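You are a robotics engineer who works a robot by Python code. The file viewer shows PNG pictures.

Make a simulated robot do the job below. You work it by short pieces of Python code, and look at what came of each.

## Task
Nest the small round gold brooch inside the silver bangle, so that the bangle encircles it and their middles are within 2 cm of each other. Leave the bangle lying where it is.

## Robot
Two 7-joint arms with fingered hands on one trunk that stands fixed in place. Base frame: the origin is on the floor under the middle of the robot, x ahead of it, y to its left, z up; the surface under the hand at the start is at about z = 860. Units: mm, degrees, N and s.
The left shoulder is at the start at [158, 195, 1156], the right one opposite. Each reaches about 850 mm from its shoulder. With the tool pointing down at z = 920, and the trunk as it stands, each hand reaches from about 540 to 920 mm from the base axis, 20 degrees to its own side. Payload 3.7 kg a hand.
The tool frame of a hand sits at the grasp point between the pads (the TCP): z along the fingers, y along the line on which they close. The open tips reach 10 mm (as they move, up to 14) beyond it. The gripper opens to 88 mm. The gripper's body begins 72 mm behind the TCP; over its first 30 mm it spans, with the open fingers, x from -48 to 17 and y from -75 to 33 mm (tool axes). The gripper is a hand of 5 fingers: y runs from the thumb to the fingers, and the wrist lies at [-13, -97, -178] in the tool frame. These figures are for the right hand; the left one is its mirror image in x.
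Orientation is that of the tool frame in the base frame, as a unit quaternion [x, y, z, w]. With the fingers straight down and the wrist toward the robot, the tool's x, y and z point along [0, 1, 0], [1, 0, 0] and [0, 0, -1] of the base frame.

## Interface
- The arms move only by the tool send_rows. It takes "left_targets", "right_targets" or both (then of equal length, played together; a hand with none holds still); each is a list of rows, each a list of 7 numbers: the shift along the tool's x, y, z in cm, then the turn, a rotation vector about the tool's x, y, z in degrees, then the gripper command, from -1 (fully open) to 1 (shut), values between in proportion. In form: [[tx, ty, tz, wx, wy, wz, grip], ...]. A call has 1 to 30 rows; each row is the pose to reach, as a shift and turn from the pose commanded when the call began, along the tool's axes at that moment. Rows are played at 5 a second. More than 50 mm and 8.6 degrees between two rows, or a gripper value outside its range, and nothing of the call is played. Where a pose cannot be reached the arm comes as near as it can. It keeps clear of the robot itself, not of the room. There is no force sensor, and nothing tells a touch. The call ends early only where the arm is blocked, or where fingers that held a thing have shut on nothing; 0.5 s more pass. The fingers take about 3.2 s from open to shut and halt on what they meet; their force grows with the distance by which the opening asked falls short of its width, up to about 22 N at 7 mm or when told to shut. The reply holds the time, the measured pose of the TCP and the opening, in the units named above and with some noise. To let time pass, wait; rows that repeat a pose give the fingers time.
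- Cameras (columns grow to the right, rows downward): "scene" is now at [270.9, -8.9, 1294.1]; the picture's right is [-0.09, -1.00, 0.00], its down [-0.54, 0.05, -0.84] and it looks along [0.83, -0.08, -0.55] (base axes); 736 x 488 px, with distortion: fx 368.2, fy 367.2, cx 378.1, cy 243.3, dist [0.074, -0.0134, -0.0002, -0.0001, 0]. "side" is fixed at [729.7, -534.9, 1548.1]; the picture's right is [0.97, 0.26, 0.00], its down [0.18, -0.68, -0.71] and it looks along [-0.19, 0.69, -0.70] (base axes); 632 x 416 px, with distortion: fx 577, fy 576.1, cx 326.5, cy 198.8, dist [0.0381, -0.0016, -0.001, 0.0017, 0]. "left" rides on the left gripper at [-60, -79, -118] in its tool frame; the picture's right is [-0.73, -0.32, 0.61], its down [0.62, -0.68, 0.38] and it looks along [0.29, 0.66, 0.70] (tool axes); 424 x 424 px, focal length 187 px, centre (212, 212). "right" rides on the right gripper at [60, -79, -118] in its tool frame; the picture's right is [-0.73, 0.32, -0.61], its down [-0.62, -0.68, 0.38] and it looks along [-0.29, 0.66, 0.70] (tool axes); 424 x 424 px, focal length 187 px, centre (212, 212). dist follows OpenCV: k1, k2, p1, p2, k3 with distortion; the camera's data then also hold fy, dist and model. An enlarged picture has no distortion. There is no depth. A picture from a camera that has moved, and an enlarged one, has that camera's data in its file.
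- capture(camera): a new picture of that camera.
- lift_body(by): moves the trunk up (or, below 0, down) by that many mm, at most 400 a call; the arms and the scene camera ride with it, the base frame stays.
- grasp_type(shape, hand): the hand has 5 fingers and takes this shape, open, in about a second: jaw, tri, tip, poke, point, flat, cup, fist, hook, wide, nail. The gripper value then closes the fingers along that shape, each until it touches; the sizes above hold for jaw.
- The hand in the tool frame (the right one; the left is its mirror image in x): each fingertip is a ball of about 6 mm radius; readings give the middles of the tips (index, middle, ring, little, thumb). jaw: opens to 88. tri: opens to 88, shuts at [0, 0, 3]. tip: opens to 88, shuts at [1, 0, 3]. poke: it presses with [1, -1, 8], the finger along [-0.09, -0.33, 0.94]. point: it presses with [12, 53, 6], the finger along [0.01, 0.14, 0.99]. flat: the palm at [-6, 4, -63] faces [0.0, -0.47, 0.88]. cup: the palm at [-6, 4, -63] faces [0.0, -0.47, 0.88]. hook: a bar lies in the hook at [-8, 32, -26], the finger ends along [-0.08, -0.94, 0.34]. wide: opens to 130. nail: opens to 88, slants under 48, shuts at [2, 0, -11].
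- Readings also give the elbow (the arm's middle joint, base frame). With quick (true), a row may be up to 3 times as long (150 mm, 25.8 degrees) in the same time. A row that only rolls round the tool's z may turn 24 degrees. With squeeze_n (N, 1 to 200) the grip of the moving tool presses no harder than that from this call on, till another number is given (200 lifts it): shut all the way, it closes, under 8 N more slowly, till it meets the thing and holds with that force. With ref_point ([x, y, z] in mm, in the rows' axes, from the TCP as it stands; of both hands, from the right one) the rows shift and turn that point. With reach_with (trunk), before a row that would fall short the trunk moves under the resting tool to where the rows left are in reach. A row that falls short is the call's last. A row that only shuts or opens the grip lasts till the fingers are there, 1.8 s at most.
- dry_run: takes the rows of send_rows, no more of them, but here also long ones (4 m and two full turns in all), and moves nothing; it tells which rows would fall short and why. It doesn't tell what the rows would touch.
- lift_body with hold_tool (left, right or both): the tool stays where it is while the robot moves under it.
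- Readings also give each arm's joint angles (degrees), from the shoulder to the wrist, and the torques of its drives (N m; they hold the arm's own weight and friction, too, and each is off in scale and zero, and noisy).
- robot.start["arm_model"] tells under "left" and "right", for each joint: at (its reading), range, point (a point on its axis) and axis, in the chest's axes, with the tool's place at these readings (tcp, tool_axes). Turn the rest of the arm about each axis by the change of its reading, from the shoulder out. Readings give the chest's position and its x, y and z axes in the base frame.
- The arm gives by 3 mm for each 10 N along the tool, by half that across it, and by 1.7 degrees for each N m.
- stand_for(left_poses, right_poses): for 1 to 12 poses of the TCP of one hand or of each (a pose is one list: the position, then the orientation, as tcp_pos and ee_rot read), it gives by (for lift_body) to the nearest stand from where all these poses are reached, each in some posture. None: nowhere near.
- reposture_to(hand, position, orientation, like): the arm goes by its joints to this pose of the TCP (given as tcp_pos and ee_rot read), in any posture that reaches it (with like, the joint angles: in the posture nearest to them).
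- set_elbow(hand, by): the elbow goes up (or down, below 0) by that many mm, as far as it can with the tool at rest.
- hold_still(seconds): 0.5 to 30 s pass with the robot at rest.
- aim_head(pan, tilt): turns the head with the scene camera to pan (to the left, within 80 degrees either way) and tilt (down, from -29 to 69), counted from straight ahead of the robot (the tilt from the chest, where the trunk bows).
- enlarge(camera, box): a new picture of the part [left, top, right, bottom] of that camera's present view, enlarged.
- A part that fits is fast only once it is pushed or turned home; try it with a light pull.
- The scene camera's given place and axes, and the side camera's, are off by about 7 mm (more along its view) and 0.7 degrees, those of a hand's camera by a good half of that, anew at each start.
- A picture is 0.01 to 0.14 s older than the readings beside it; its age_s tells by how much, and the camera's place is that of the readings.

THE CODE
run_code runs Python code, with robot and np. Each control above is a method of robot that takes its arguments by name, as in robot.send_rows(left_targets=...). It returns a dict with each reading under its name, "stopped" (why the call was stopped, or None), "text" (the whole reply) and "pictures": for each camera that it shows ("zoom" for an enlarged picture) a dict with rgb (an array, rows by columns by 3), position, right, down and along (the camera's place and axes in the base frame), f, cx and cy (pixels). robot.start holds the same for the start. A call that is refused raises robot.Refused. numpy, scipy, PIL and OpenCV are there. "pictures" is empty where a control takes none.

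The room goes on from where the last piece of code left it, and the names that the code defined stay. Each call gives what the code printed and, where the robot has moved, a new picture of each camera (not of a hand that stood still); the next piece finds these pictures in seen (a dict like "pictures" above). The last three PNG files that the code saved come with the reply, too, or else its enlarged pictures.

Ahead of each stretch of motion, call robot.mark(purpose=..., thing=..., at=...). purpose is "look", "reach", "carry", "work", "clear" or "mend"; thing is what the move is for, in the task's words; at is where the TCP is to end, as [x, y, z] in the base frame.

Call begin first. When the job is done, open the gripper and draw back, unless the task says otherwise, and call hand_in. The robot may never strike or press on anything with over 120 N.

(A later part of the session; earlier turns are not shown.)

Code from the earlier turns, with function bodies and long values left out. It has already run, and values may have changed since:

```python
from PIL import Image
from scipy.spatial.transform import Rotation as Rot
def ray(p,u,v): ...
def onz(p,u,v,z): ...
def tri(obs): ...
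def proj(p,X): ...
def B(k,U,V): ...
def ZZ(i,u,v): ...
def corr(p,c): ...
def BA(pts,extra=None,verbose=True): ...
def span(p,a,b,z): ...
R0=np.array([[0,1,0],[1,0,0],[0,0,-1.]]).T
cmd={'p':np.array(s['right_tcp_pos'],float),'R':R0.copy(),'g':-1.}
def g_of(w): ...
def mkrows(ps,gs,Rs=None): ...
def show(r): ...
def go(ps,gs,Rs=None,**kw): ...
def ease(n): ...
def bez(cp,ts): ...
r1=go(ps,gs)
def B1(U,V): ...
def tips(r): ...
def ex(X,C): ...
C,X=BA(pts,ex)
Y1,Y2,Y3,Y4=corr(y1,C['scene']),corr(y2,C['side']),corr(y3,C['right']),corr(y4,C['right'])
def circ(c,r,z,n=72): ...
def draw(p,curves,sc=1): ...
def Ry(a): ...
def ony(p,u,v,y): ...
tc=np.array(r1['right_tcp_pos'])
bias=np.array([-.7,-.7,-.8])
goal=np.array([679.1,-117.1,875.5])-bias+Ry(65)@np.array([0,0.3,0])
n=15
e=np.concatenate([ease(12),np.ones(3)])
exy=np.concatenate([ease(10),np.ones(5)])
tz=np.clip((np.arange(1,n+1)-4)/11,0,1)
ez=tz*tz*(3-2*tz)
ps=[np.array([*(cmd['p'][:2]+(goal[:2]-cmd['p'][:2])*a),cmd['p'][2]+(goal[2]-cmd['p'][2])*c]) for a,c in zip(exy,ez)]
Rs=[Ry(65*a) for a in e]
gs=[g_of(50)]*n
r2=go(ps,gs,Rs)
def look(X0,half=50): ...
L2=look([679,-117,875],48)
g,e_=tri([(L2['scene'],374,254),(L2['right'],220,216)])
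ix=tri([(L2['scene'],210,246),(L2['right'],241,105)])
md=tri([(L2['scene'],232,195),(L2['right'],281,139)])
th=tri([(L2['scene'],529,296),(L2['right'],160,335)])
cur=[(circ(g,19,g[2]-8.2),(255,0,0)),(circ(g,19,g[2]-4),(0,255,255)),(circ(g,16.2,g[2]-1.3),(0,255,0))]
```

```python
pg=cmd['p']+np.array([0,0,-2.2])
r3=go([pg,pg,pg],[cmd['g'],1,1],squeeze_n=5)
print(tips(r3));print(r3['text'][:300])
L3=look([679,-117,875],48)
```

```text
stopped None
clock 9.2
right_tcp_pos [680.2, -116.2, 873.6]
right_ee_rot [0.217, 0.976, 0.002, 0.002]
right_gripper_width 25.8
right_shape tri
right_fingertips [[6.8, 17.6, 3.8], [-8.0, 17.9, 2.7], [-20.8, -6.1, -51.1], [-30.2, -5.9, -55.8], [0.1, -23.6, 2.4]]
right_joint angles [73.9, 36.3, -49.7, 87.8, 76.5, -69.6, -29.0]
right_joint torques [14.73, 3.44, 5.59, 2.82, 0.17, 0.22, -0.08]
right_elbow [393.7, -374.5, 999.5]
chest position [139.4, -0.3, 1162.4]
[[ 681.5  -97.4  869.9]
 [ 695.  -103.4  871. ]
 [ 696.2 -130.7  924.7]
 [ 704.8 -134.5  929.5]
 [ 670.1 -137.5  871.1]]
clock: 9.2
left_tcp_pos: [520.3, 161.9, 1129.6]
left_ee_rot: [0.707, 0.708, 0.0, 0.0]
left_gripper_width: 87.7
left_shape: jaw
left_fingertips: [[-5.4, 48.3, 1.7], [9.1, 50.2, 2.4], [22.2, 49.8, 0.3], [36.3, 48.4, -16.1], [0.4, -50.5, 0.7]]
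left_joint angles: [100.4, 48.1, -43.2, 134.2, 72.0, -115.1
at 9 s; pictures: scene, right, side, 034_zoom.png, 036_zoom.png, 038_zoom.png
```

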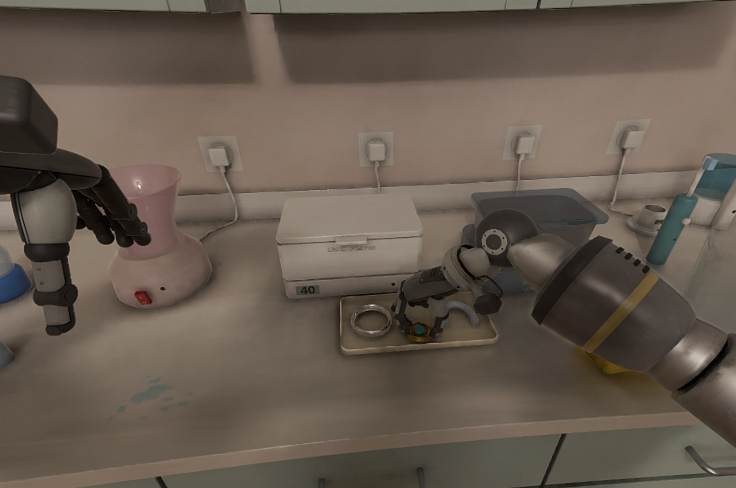

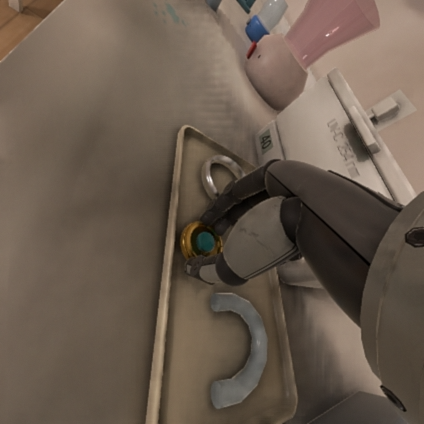

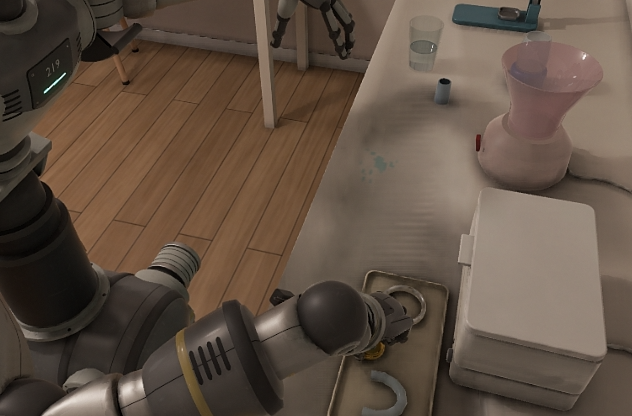

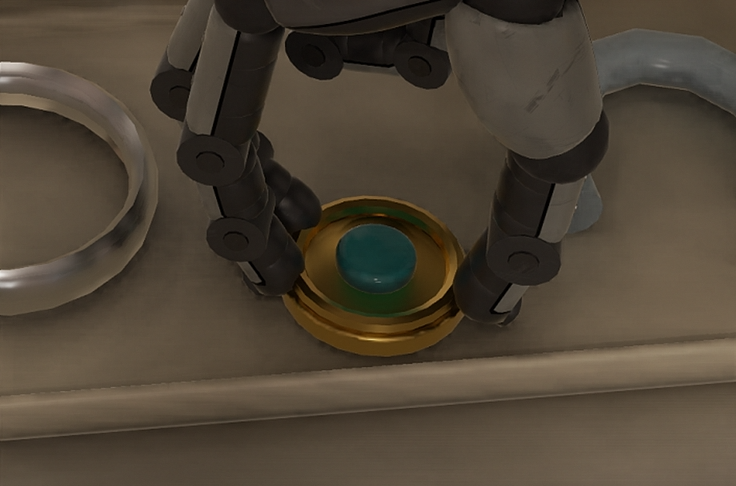

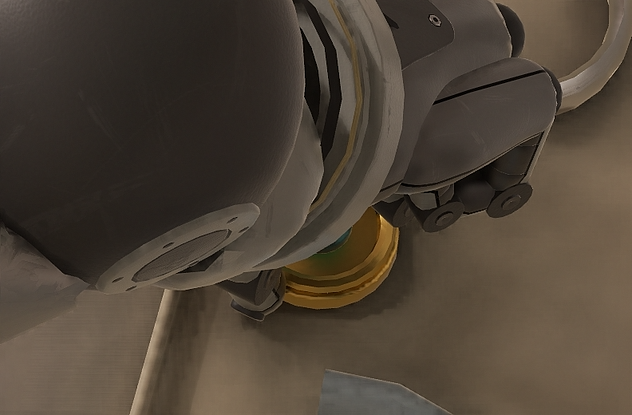

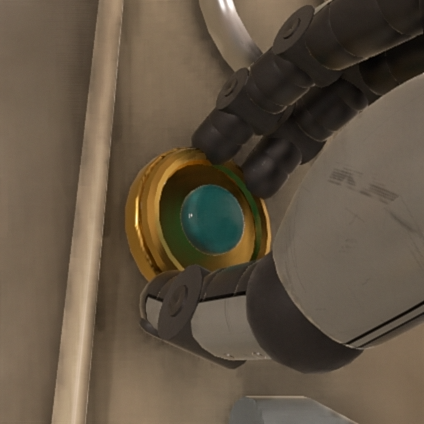

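```python
robot.mark(purpose='carry',thing='small round gold brooch',at=[710,-43,884])
p0=cmd['p'].copy()
r4=go([p0+[0,0,d] for d in (4,11,19,26)],[1]*4)
print(tips(r4))
L4=look([679,-117,885],48)
```

```text
stopped stopped in row 4 (right hand): the held thing left the tool; the commanded pose is now the measured one
clock 10.4
right_tcp_pos [678.7, -117.9, 900.1]
right_ee_rot [0.217, 0.976, 0.002, 0.002]
right_gripper_width 12.7
right_shape tri
right_fingertips [[8.4, 10.6, 3.3], [-7.9, 9.6, 3.5], [-21.0, -5.4, -48.8], [-31.0, -7.6, -52.9], [0.1, -14.9, 1.7]]
right_joint angles [75.8, 36.8, -48.9, 89.6, 77.3, -72.1, -27.0]
right_joint torques [16.71, 3.67, 6.67, 2.99, 0.4, 0.22, -0.06]
right_elbow [395.3, -373.6, 1009.6]
chest position [139.7, -0.3, 1162.3]
[[ 675.6 -104.7  896.8]
 [ 689.9 -112.5  896.7]
 [ 695.2 -131.8  948.9]
 [ 703.3 -138.1  953.1]
 [ 672.3 -131.3  898.3]]
at 11 s; pictures: scene, right, side, 042_zoom.png, 044_zoom.png, 046_zoom.png
```

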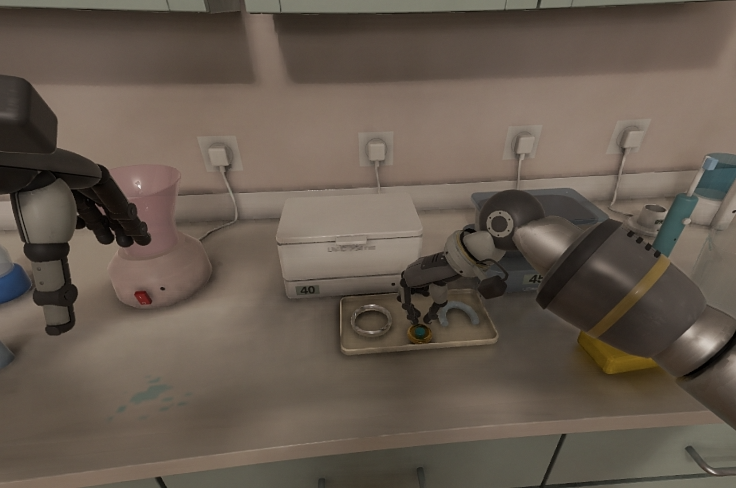

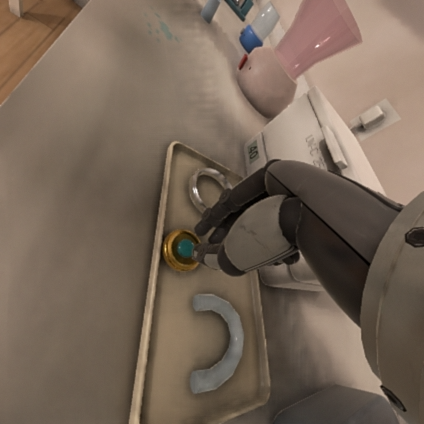

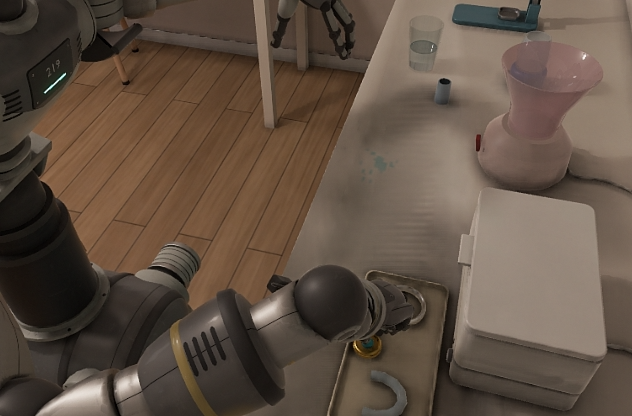

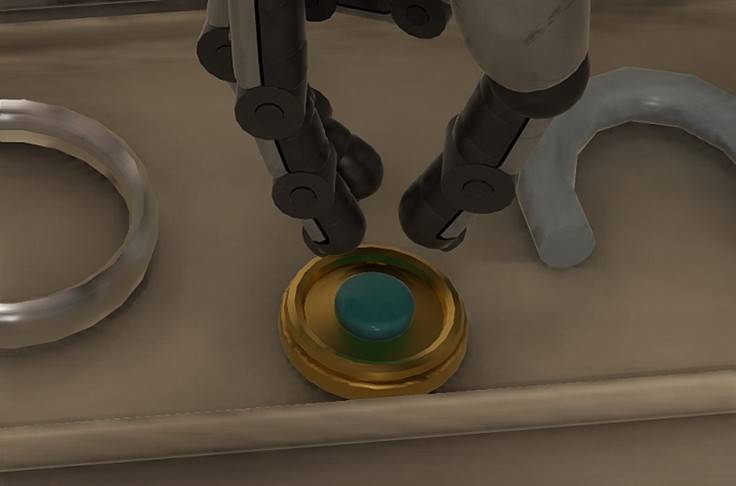

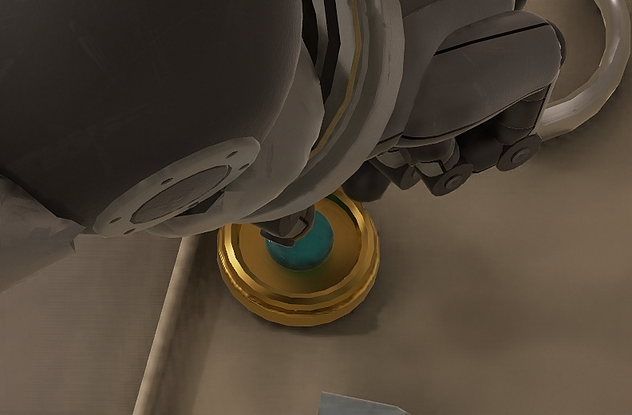

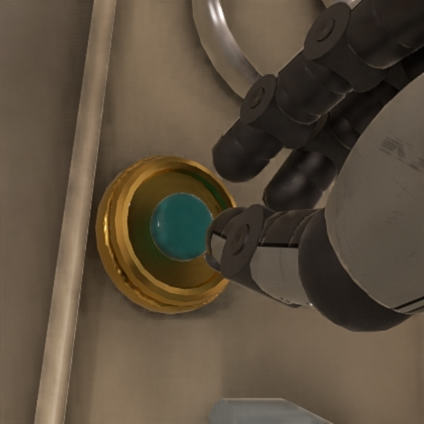

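```python
g3,e_=tri([(L3['scene'],376,254),(L3['right'],213,219)]);print('gem',g3,e_)
for nm,a,b_ in (('i',(277,268),(215,142)),('m',(295,208),(263,177)),('t',(487,290),(168,310))):
    q=tri([(L3['scene'],*a),(L3['right'],*b_)]);print(nm,q,Ry(65).T@(q[0]-g3))
print('now',tri([(L4['scene'],374,302),(L4['right'],183,227),(L4['side'],300,238)]))
print(onz(L4['scene'],374,302,873.2),onz(L4['right'],183,227,873.2),onz(L4['side'],300,238,873.2))
print('before',onz(L2['scene'],374,254,873.2),onz(L2['right'],220,216,873.2))
a=Image.fromarray(L3['scene']['rgb']).crop((190,150,590,390)).resize((1600,960),Image.BICUBIC);a.save('a.png')
a=Image.fromarray(L3['right']['rgb']).crop((100,100,340,360)).resize((1080,1170),Image.BICUBIC);a.save('b.png')
zl=robot.enlarge(camera='left',box=[335,95,405,165])['pictures']['zoom']
Image.fromarray(zl['rgb']).resize((1060,1060),Image.BICUBIC).save('c.png')
```

```text
gem [ 679.8 -117.6  873.3] [0.4, 0.4]
i (array([680.1, -97.7, 872.2]), [1.1, 1.1]) [ 8.2 18.1  1.1]
m (array([ 694.3, -103.7,  873.6]), [0.9, 0.9]) [-7.3 18.7 -0.3]
t (array([ 671.3, -138.3,  869.6]), [0.1, 0.1]) [ -1.1 -22.4   3.7]
now (array([ 676.5, -117.8,  873.3]), [0.8, 1.4, 0.9])
[ 675.7 -117.3  873.2] [ 678.2 -117.4  873.2] [ 675.8 -118.2  873.2]
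before [ 679.4 -117.2  873.2] [ 682.1 -116.4  873.2]
at 11 s; pictures: a.png, b.png, c.png
```

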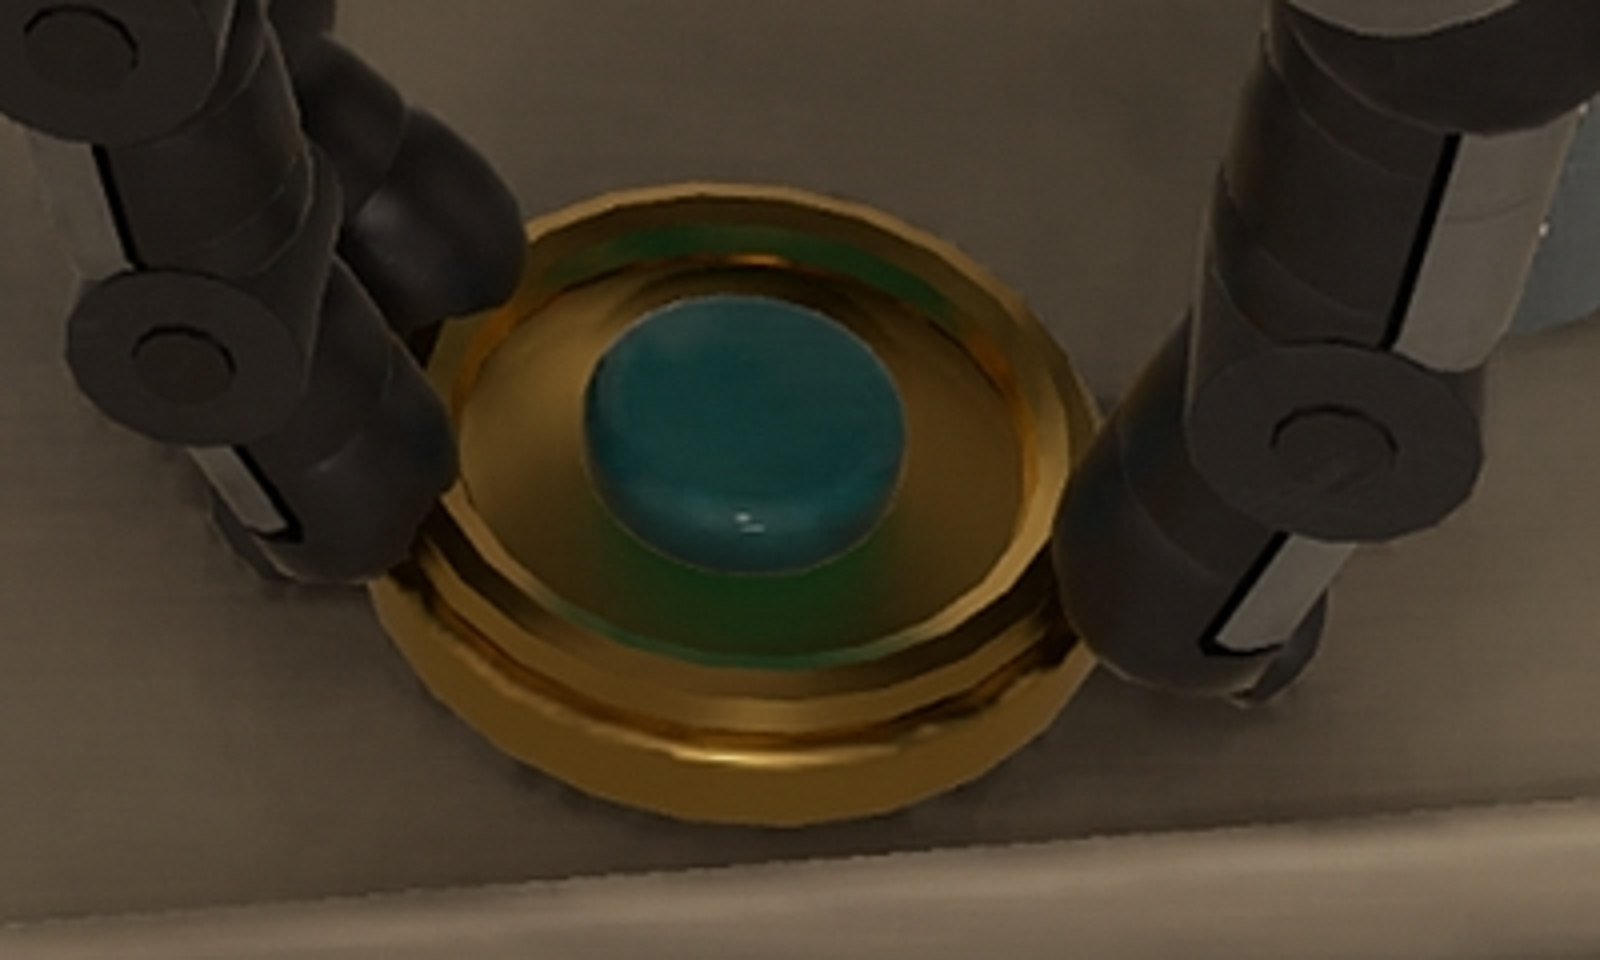

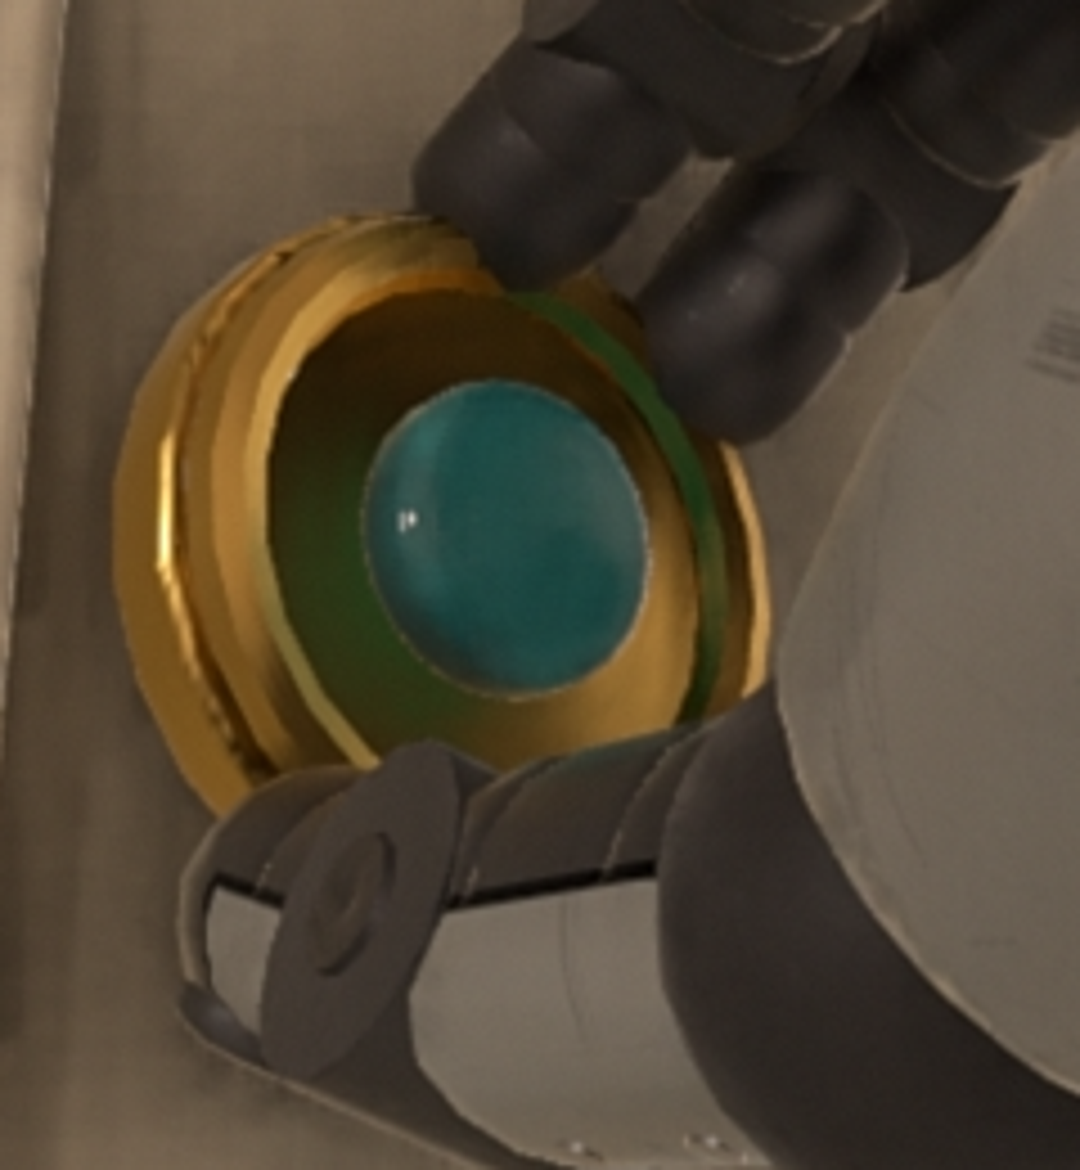

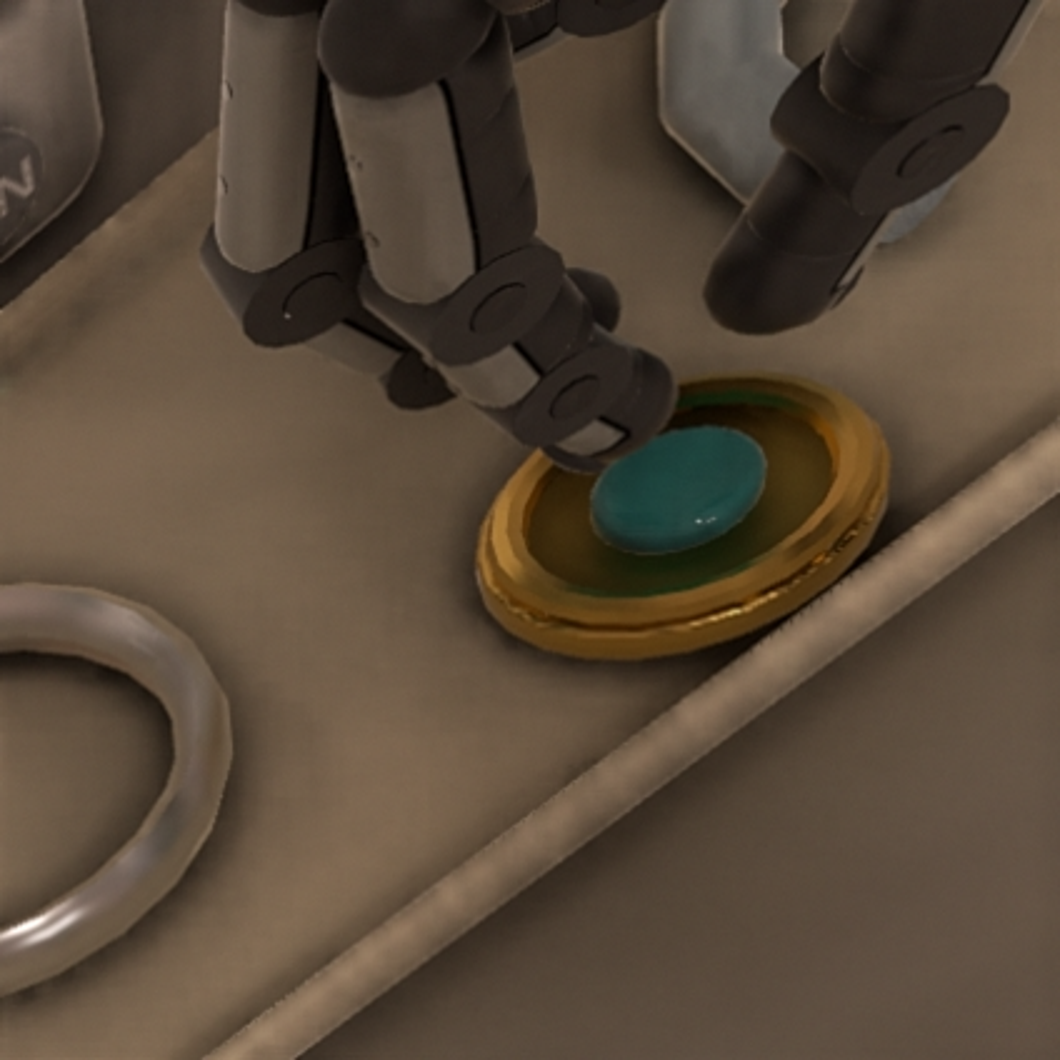

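```python
cmd['p']=np.array(r4['right_tcp_pos']);cmd['R']=Rot.from_quat(r4['right_ee_rot']).as_matrix()
robot.mark(purpose='mend',thing='small round gold brooch',at=[678,-118,862])
r=robot.grasp_type(shape='nail',hand='right');show(r)
tgt=np.array([676.5,-117.8,888])-Ry(65)@np.array([2,0,0])+[0,.7,0]
p0=cmd['p'].copy()
r5=go([p0+(tgt-p0)*a for a in ease(7)],[g_of(47)]*7,[Ry(65)]*7)
print(tips(r5))
L5=look([677,-117,885],48)
```

```text
stopped None
clock 11.6
right_tcp_pos [678.7, -118.0, 900.2]
right_ee_rot [0.217, 0.976, 0.002, 0.002]
right_gripper_width 78.8
right_shape nail
right_fingertips [[1.2, 47.3, 2.9], [-7.5, -3.7, -38.3], [-21.1, -5.8, -46.8], [-30.9, -6.9, -52.0], [-0.1, -47.9, 2.5]]
right_joint angles [75.8, 36.8, -48.9, 89.6, 77.4, -72.1, -27.0]
right_joint torques [16.15, 3.16, 6.56, 3.21, 0.3, 0.26, -0.02]
right_elbow [395.3, -373.6, 1009.6]
chest position [139.7, -0.3, 1162.3]
stopped None
clock 13.6
right_tcp_pos [679.0, -117.8, 886.2]
right_ee_rot [0.217, 0.976, 0.002, 0.001]
right_gripper_width 46.9
right_shape nail
right_fingertips [[0.3, 30.1, -10.8], [-7.2, -3.8, -38.9], [-20.9, -6.5, -46.3], [-30.9, -6.9, -52.0], [-0.2, -29.7, -11.0]]
right_joint angles [74.7, 36.7, -49.0, 89.0, 76.9, -71.0, -28.0]
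right_joint torques [15.98, 3.91, 6.58, 3.15, 0.27, 0.34, -0.07]
right_elbow [396.1, -376.0, 1002.3]
chest position [139.7, -0.3, 1162.3]
[[ 691.5  -90.4  897.1]
 [ 683.8 -124.4  925.1]
 [ 695.  -132.7  932.5]
 [ 703.9 -137.3  938.2]
 [ 666.6 -144.8  897.1]]
at 14 s; pictures: scene, right, side, 052_zoom.png, 054_zoom.png, 056_zoom.png
```

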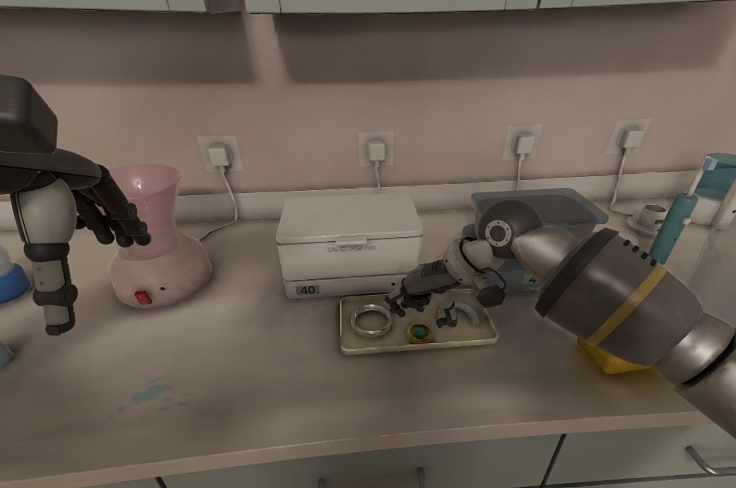

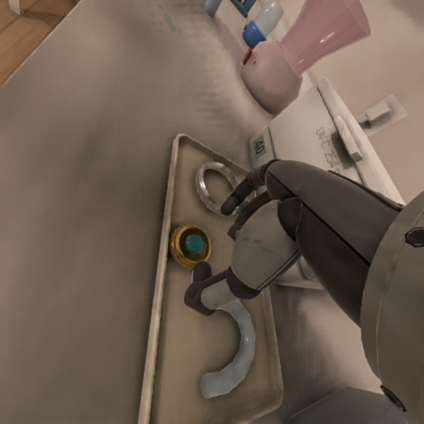

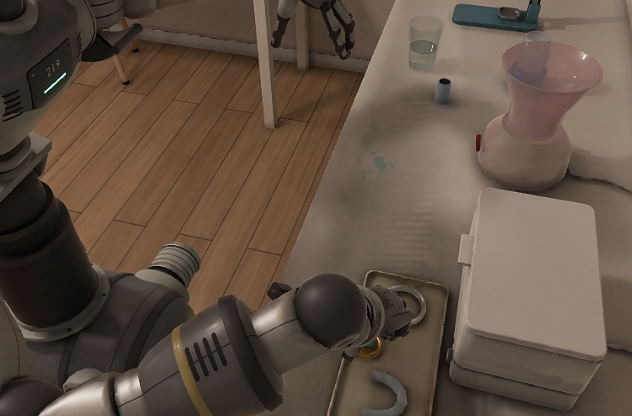

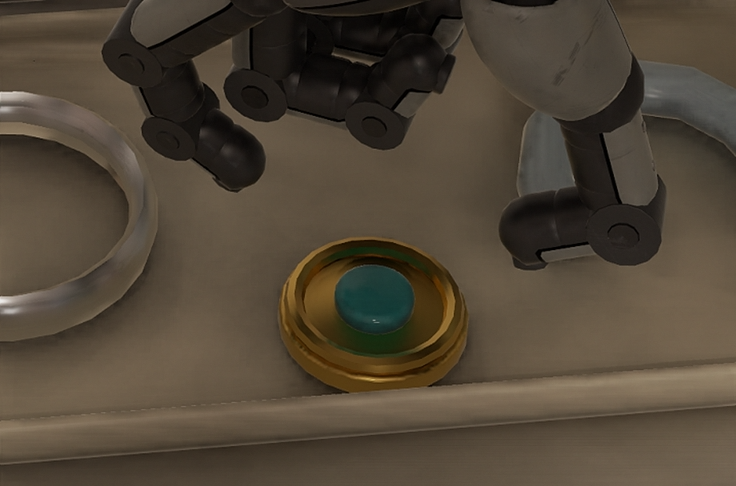

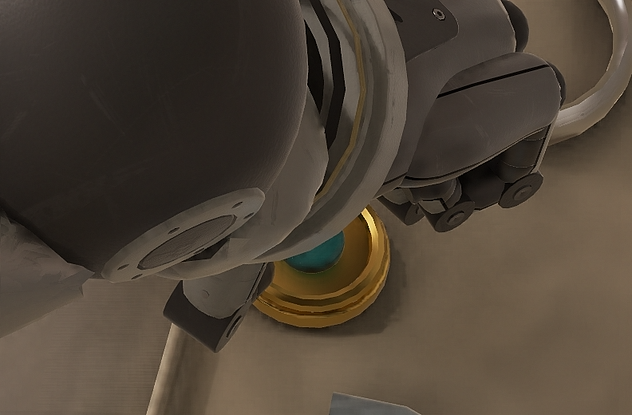

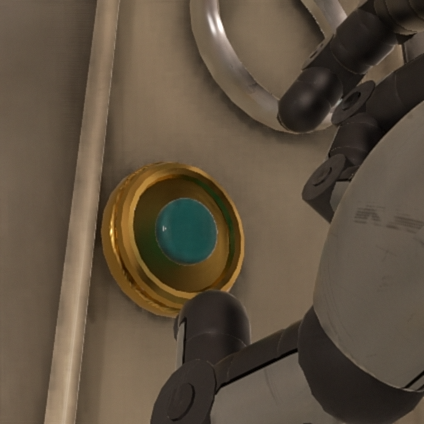

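```python
tc=np.array(r5['right_tcp_pos'])
for nm,a,b_ in (('gem',(374,294),(186,231)),('itip',(237,161),(300,111)),('ttip',(530,226),(213,322)),('tIP',(623,234),(182,401)),('iDIP',(169,141),(317,52)),('mDIP',(374,127),(322,177)),('mPIP',(253,97),(352,104))):
    q=tri([(L5['scene'],*a),(L5['right'],*b_)]);print(nm,q,Ry(65).T@(q[0]-tc))
def onplane(p,u,v,o0,n):
    o,d=ray(p,u,v);return o+d*((o0-o)@n)/(d@n)
for nm,uv in (('t nail tip',(513,263)),('t nail back',(545,266)),('i nail tip',(238,191)),('ttip',(530,226)),('itip',(237,161))):
    print(nm,Ry(65).T@(onplane(L5['scene'],*uv,tc+Ry(65)[:,0]*(3 if 'nail' in nm else 0),Ry(65)[:,0])-tc))
zl=corr(robot.enlarge(camera='left',box=[335,90,410,165])['pictures']['zoom'],C['left'])
Image.fromarray(zl['rgb']).resize((1060,1060),Image.BICUBIC).save('c.png')
Image.fromarray(L5['scene']['rgb']).resize((1472,972),Image.BICUBIC).save('a.png')
```

```text
gem (array([ 677.9, -117.7,  871.5]), [0.3, 0.3]) [ 1.1 -0.4 14.7]
itip (array([692.1, -91.3, 897.5]), [0.8, 0.8]) [ -0.7  29.6 -11.3]
ttip (array([ 667.1, -144.5,  898.6]), [0.5, 0.5]) [ -0.5 -29.2 -12.4]
tIP (array([ 656.3, -159. ,  905.8]), [0.6, 0.6]) [  3.1 -47.  -19.6]
iDIP (array([692.2, -77.5, 904.3]), [1.0, 1.0]) [  5.   42.1 -18.1]
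mDIP (array([ 682.8, -116.3,  913. ]), [0.9, 0.9]) [ -2.8   3.  -26.8]
mPIP (array([695.1, -94.5, 911.7]), [0.9, 0.9]) [ -4.7  27.9 -25.5]
t nail tip [  3.  -27.5  -4.6]
t nail back [  3.  -33.7  -5.8]
i nail tip [ 3.  28.  -5.8]
ttip [ -0.  -29.6 -12.3]
itip [ -0.   29.3 -10.9]
at 14 s; pictures: c.png, a.png
```

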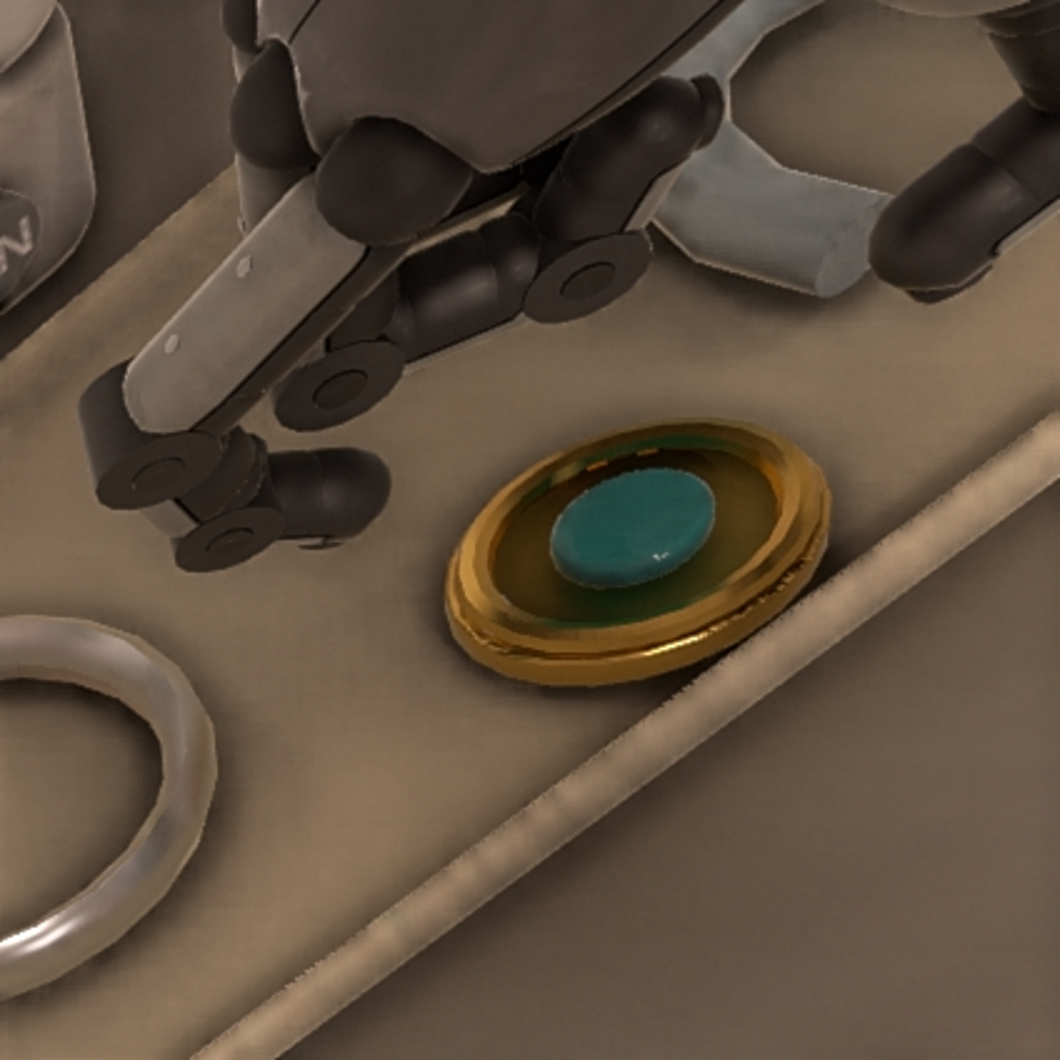

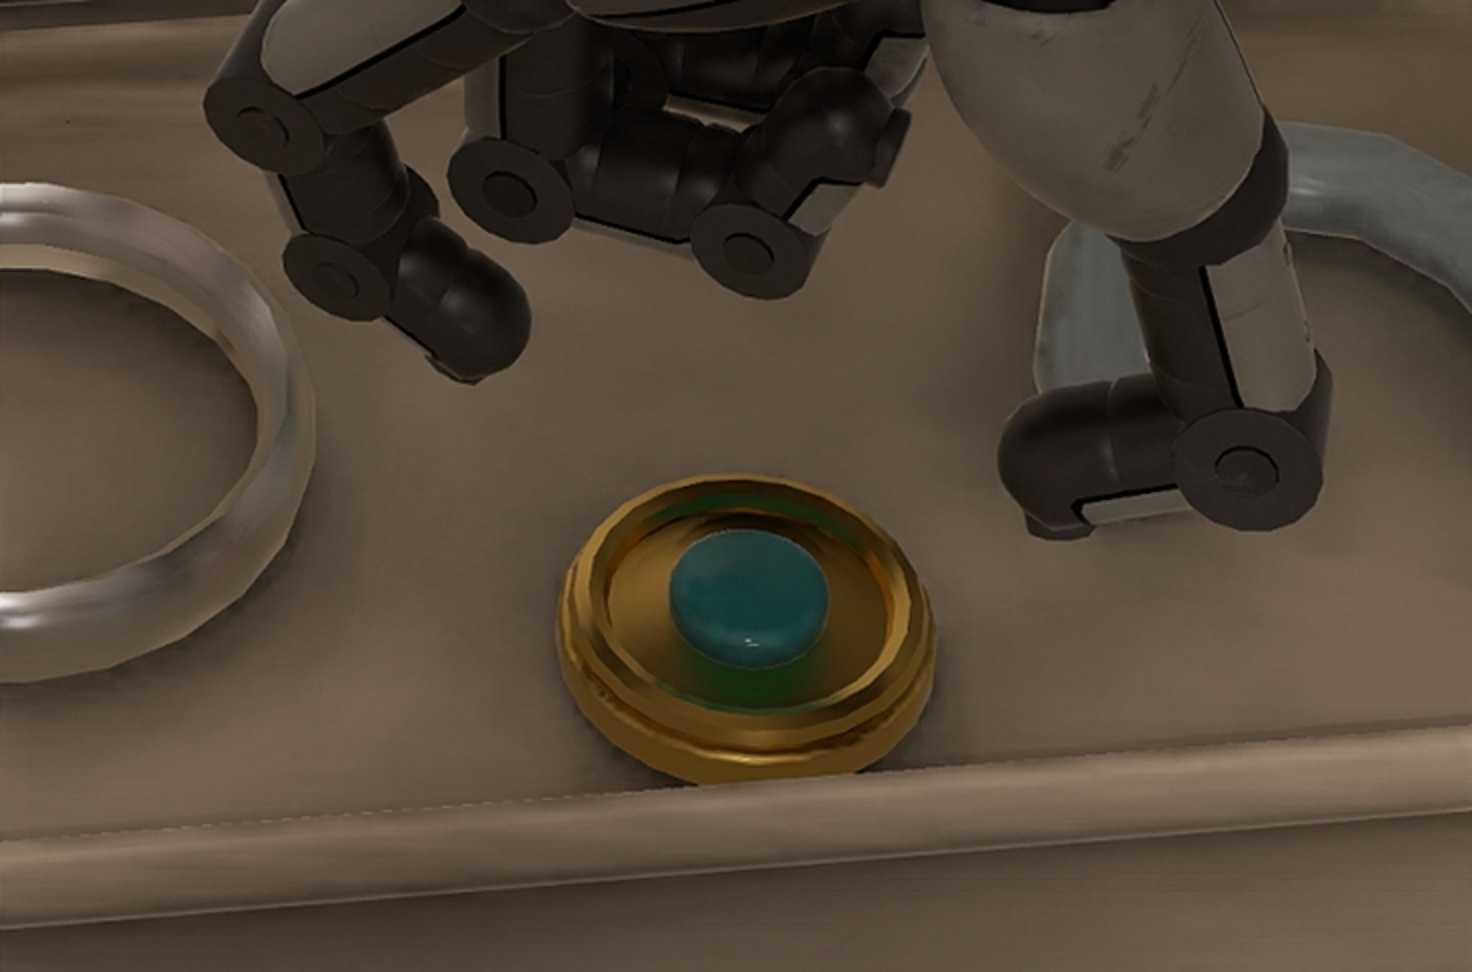

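```python
robot.mark(purpose='mend',thing='small round gold brooch',at=[677,-118,859])
p0=cmd['p'].copy();tgt=np.array([676.3,-117.6,859.4])
ez=ease(8);er=np.concatenate([ease(4),np.ones(4)])
ps=[np.array([*(p0[:2]+(tgt-p0)[:2]*a),p0[2]+(tgt-p0)[2]*c]) for a,c in zip(er,ez)]
r6=go(ps,[g_of(47)]*8,[Ry(65+17*a) for a in er])
print(tips(r6))
L6=look([677,-117,872],48)
```

```text
stopped None
clock 15.3
right_tcp_pos [676.0, -116.1, 860.2]
right_ee_rot [0.071, 0.997, 0.002, -0.001]
right_gripper_width 47.4
right_shape nail
right_fingertips [[0.3, 30.1, -10.8], [-7.2, -3.8, -38.9], [-20.9, -6.5, -46.3], [-30.9, -6.9, -52.0], [-0.2, -29.7, -11.0]]
right_joint angles [75.1, 33.1, -49.7, 79.5, 85.1, -76.0, -50.4]
right_joint torques [15.78, 2.28, 5.26, 3.1, 0.36, 0.15, 0.01]
right_elbow [401.8, -358.0, 997.9]
chest position [139.3, -0.3, 1162.5]
[[ 680.   -86.3  871.1]
 [ 682.7 -121.   899.1]
 [ 695.8 -125.7  906.4]
 [ 705.7 -127.5  912.1]
 [ 672.  -145.6  871.1]]
at 15 s; pictures: scene, right, side, 061_zoom.png, 063_zoom.png, 065_zoom.png
```

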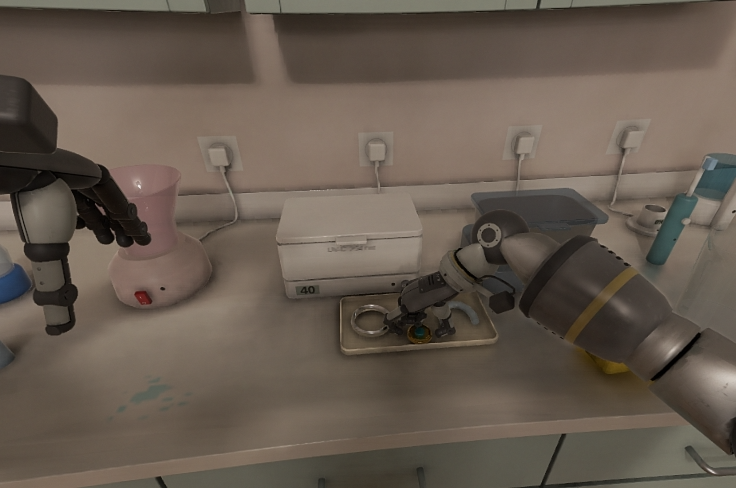

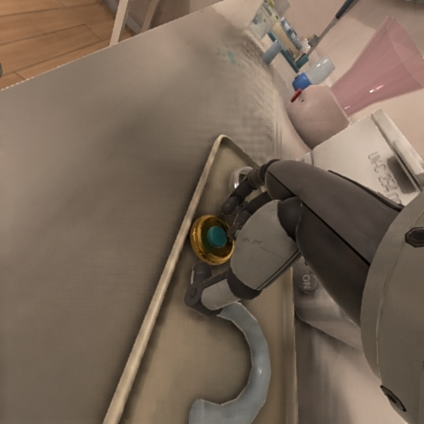

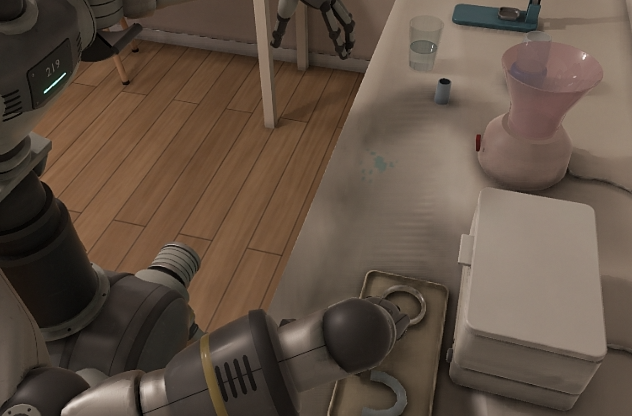

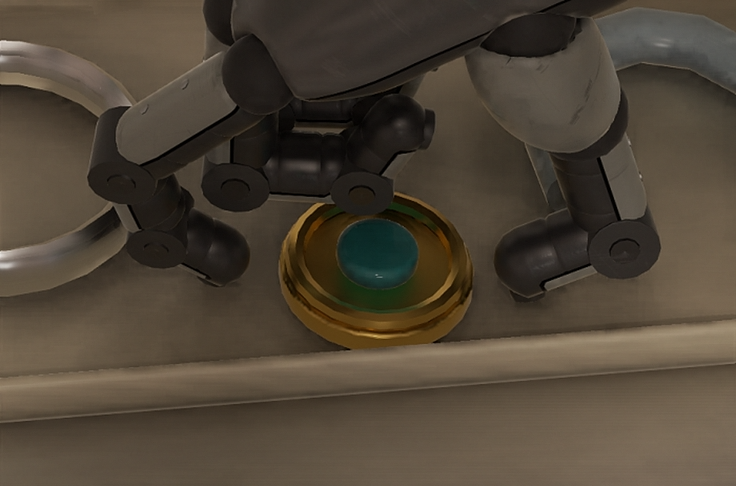

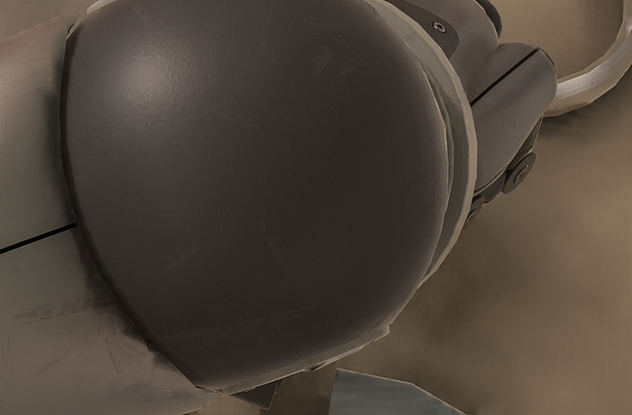

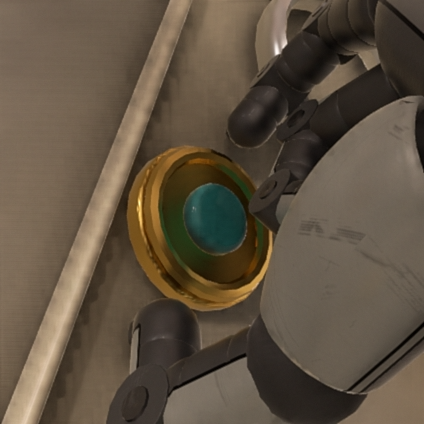

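```python
g6,e_=tri([(L6['scene'],377,250),(L6['right'],216,217)]);print('gem',g6,e_)
for nm,a,b_ in (('i',(221,257),(248,128)),('t',(527,262),(165,331))):
    q=tri([(L6['scene'],*a),(L6['right'],*b_)]);print(nm,q,Ry(82).T@(q[0]-g6))
w1=robot.enlarge(camera='scene',box=[330,275,450,355])['pictures']['zoom']
w2=robot.enlarge(camera='side',box=[340,270,460,380])['pictures']['zoom']
w3=robot.enlarge(camera='left',box=[295,85,395,185])['pictures']['zoom']
```

```text
gem [ 677.3 -117.5  871.6] [0.4, 0.4]
i (array([681.1, -87.2, 869.7]), [0.9, 0.9]) [ 0.5 30.5  1.9]
t (array([ 672.9, -146.3,  870.1]), [0.6, 0.6]) [  0.4 -29.2   1.5]
at 15 s; pictures: 067_zoom.png, 068_zoom.png, 069_zoom.png
```

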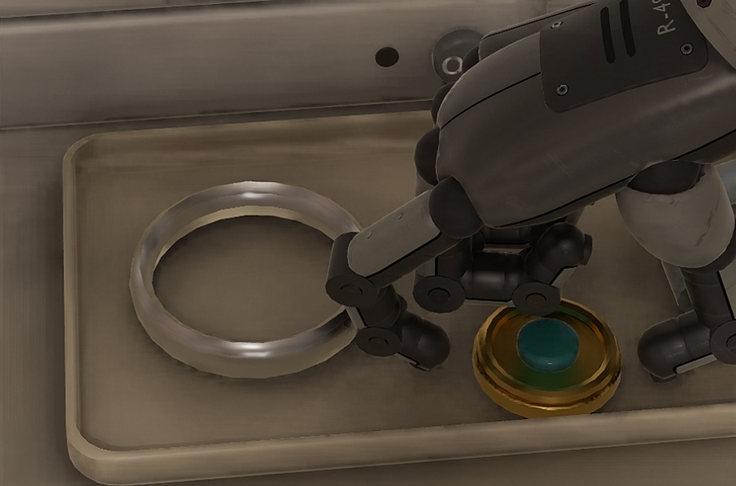

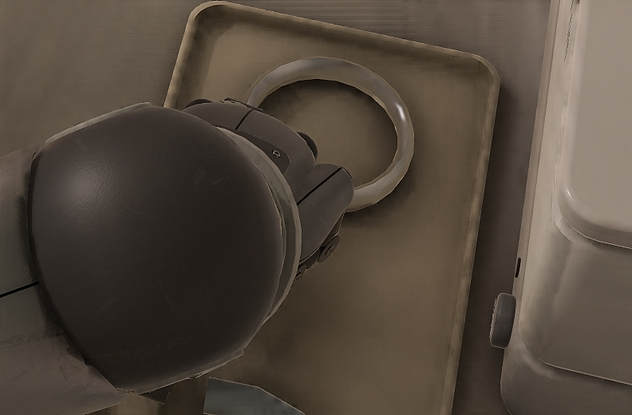

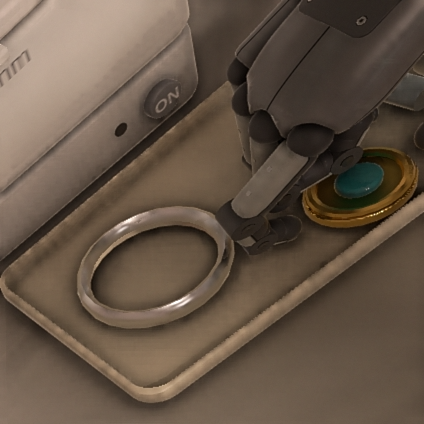

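```python
pg=cmd['p']+np.array([0,0,-0.7])
r7=go([pg,pg,pg],[1,1,1],squeeze_n=5)
print(tips(r7))
L7=look([677,-117,872],40)
```

```text
stopped None
clock 17.4
right_tcp_pos [676.5, -117.1, 858.3]
right_ee_rot [0.071, 0.997, 0.003, -0.002]
right_gripper_width 25.9
right_shape nail
right_fingertips [[1.9, 17.9, -11.0], [-7.4, -3.4, -45.8], [-20.7, -5.4, -50.9], [-30.1, -6.6, -57.2], [1.1, -20.2, -12.0]]
right_joint angles [75.1, 32.9, -49.7, 79.1, 85.2, -75.9, -50.6]
right_joint torques [15.77, 3.58, 5.2, 2.84, 0.19, -0.12, -0.04]
right_elbow [404.8, -359.8, 998.5]
chest position [139.5, -0.2, 1162.4]
[[ 677.2  -99.2  869.4]
 [ 683.5 -121.8  904. ]
 [ 696.4 -125.7  909.1]
 [ 705.6 -128.3  915.3]
 [ 672.6 -137.   870.2]]
at 17 s; pictures: scene, right, side, 072_zoom.png, 074_zoom.png, 076_zoom.png
```

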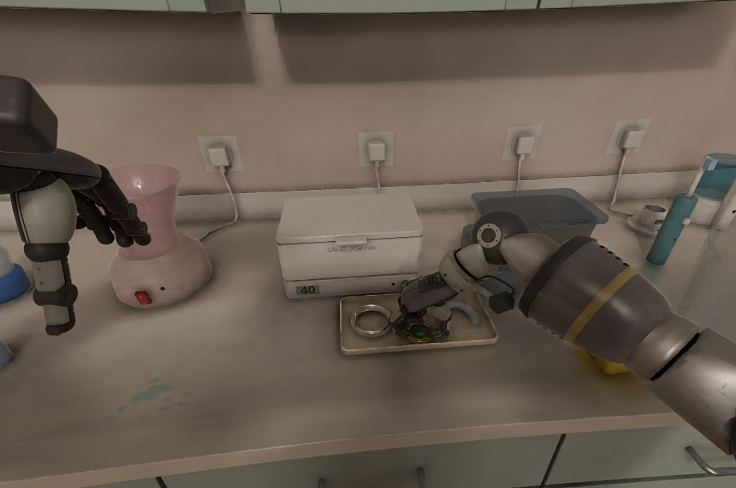

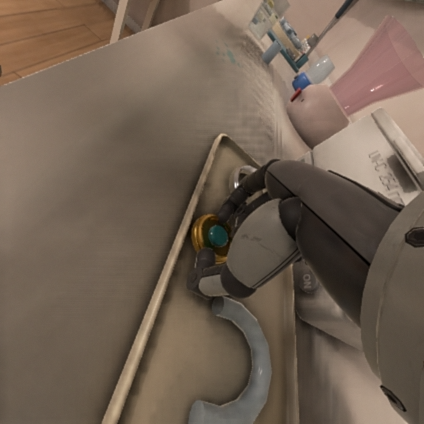

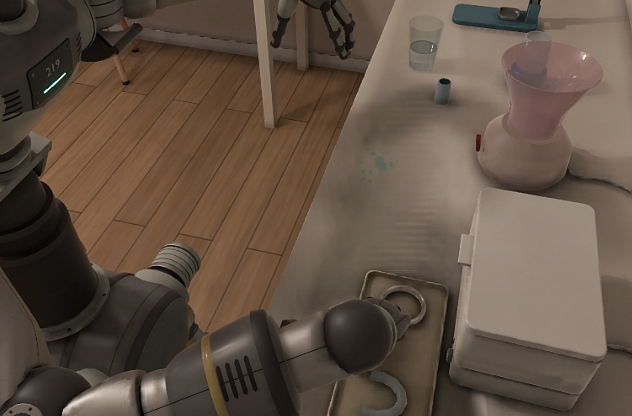

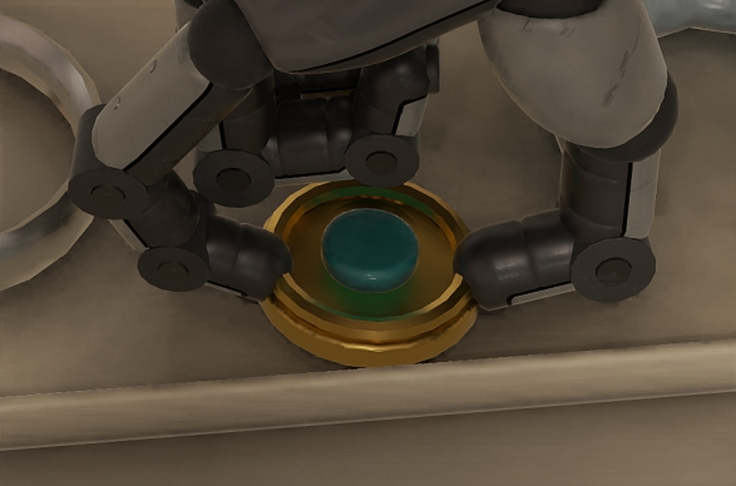

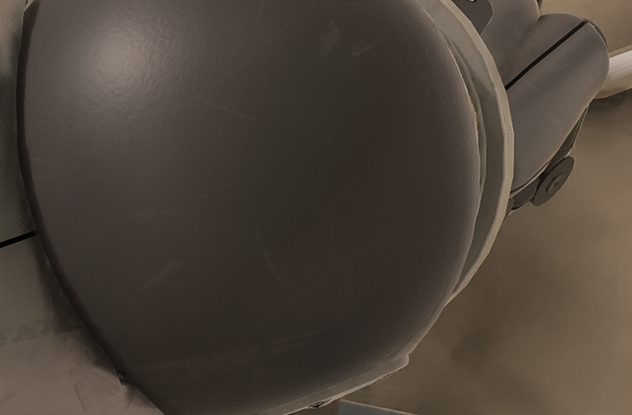

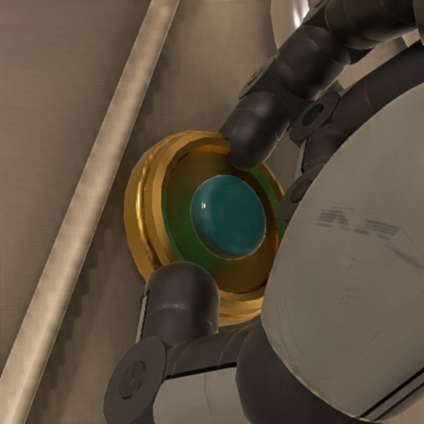

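```python
robot.mark(purpose='carry',thing='small round gold brooch',at=[710,-44,870])
p0=cmd['p'].copy()
r8=go([p0+[0,0,d] for d in (8,16,24)],[1]*3)
print(tips(r8))
L8=look([677,-117,890],45)
```

```text
stopped None
clock 18.5
right_tcp_pos [677.4, -118.0, 884.4]
right_ee_rot [0.071, 0.997, 0.002, -0.001]
right_gripper_width 25.2
right_shape nail
right_fingertips [[1.7, 18.1, -10.5], [-6.7, -1.3, -47.8], [-20.9, -3.6, -54.0], [-30.8, -4.2, -58.2], [2.2, -19.8, -10.9]]
right_joint angles [76.9, 33.4, -48.9, 80.6, 85.8, -78.2, -48.6]
right_joint torques [17.45, 2.74, 6.26, 3.27, 0.44, 0.17, -0.02]
right_elbow [409.3, -360.8, 1009.4]
chest position [139.7, -0.3, 1162.3]
[[ 678.3  -99.9  895. ]
 [ 683.9 -120.4  932.2]
 [ 697.7 -124.7  938.3]
 [ 707.4 -126.8  942.5]
 [ 672.4 -137.3  895.2]]
at 18 s; pictures: scene, right, side, 080_zoom.png, 082_zoom.png, 084_zoom.png
```

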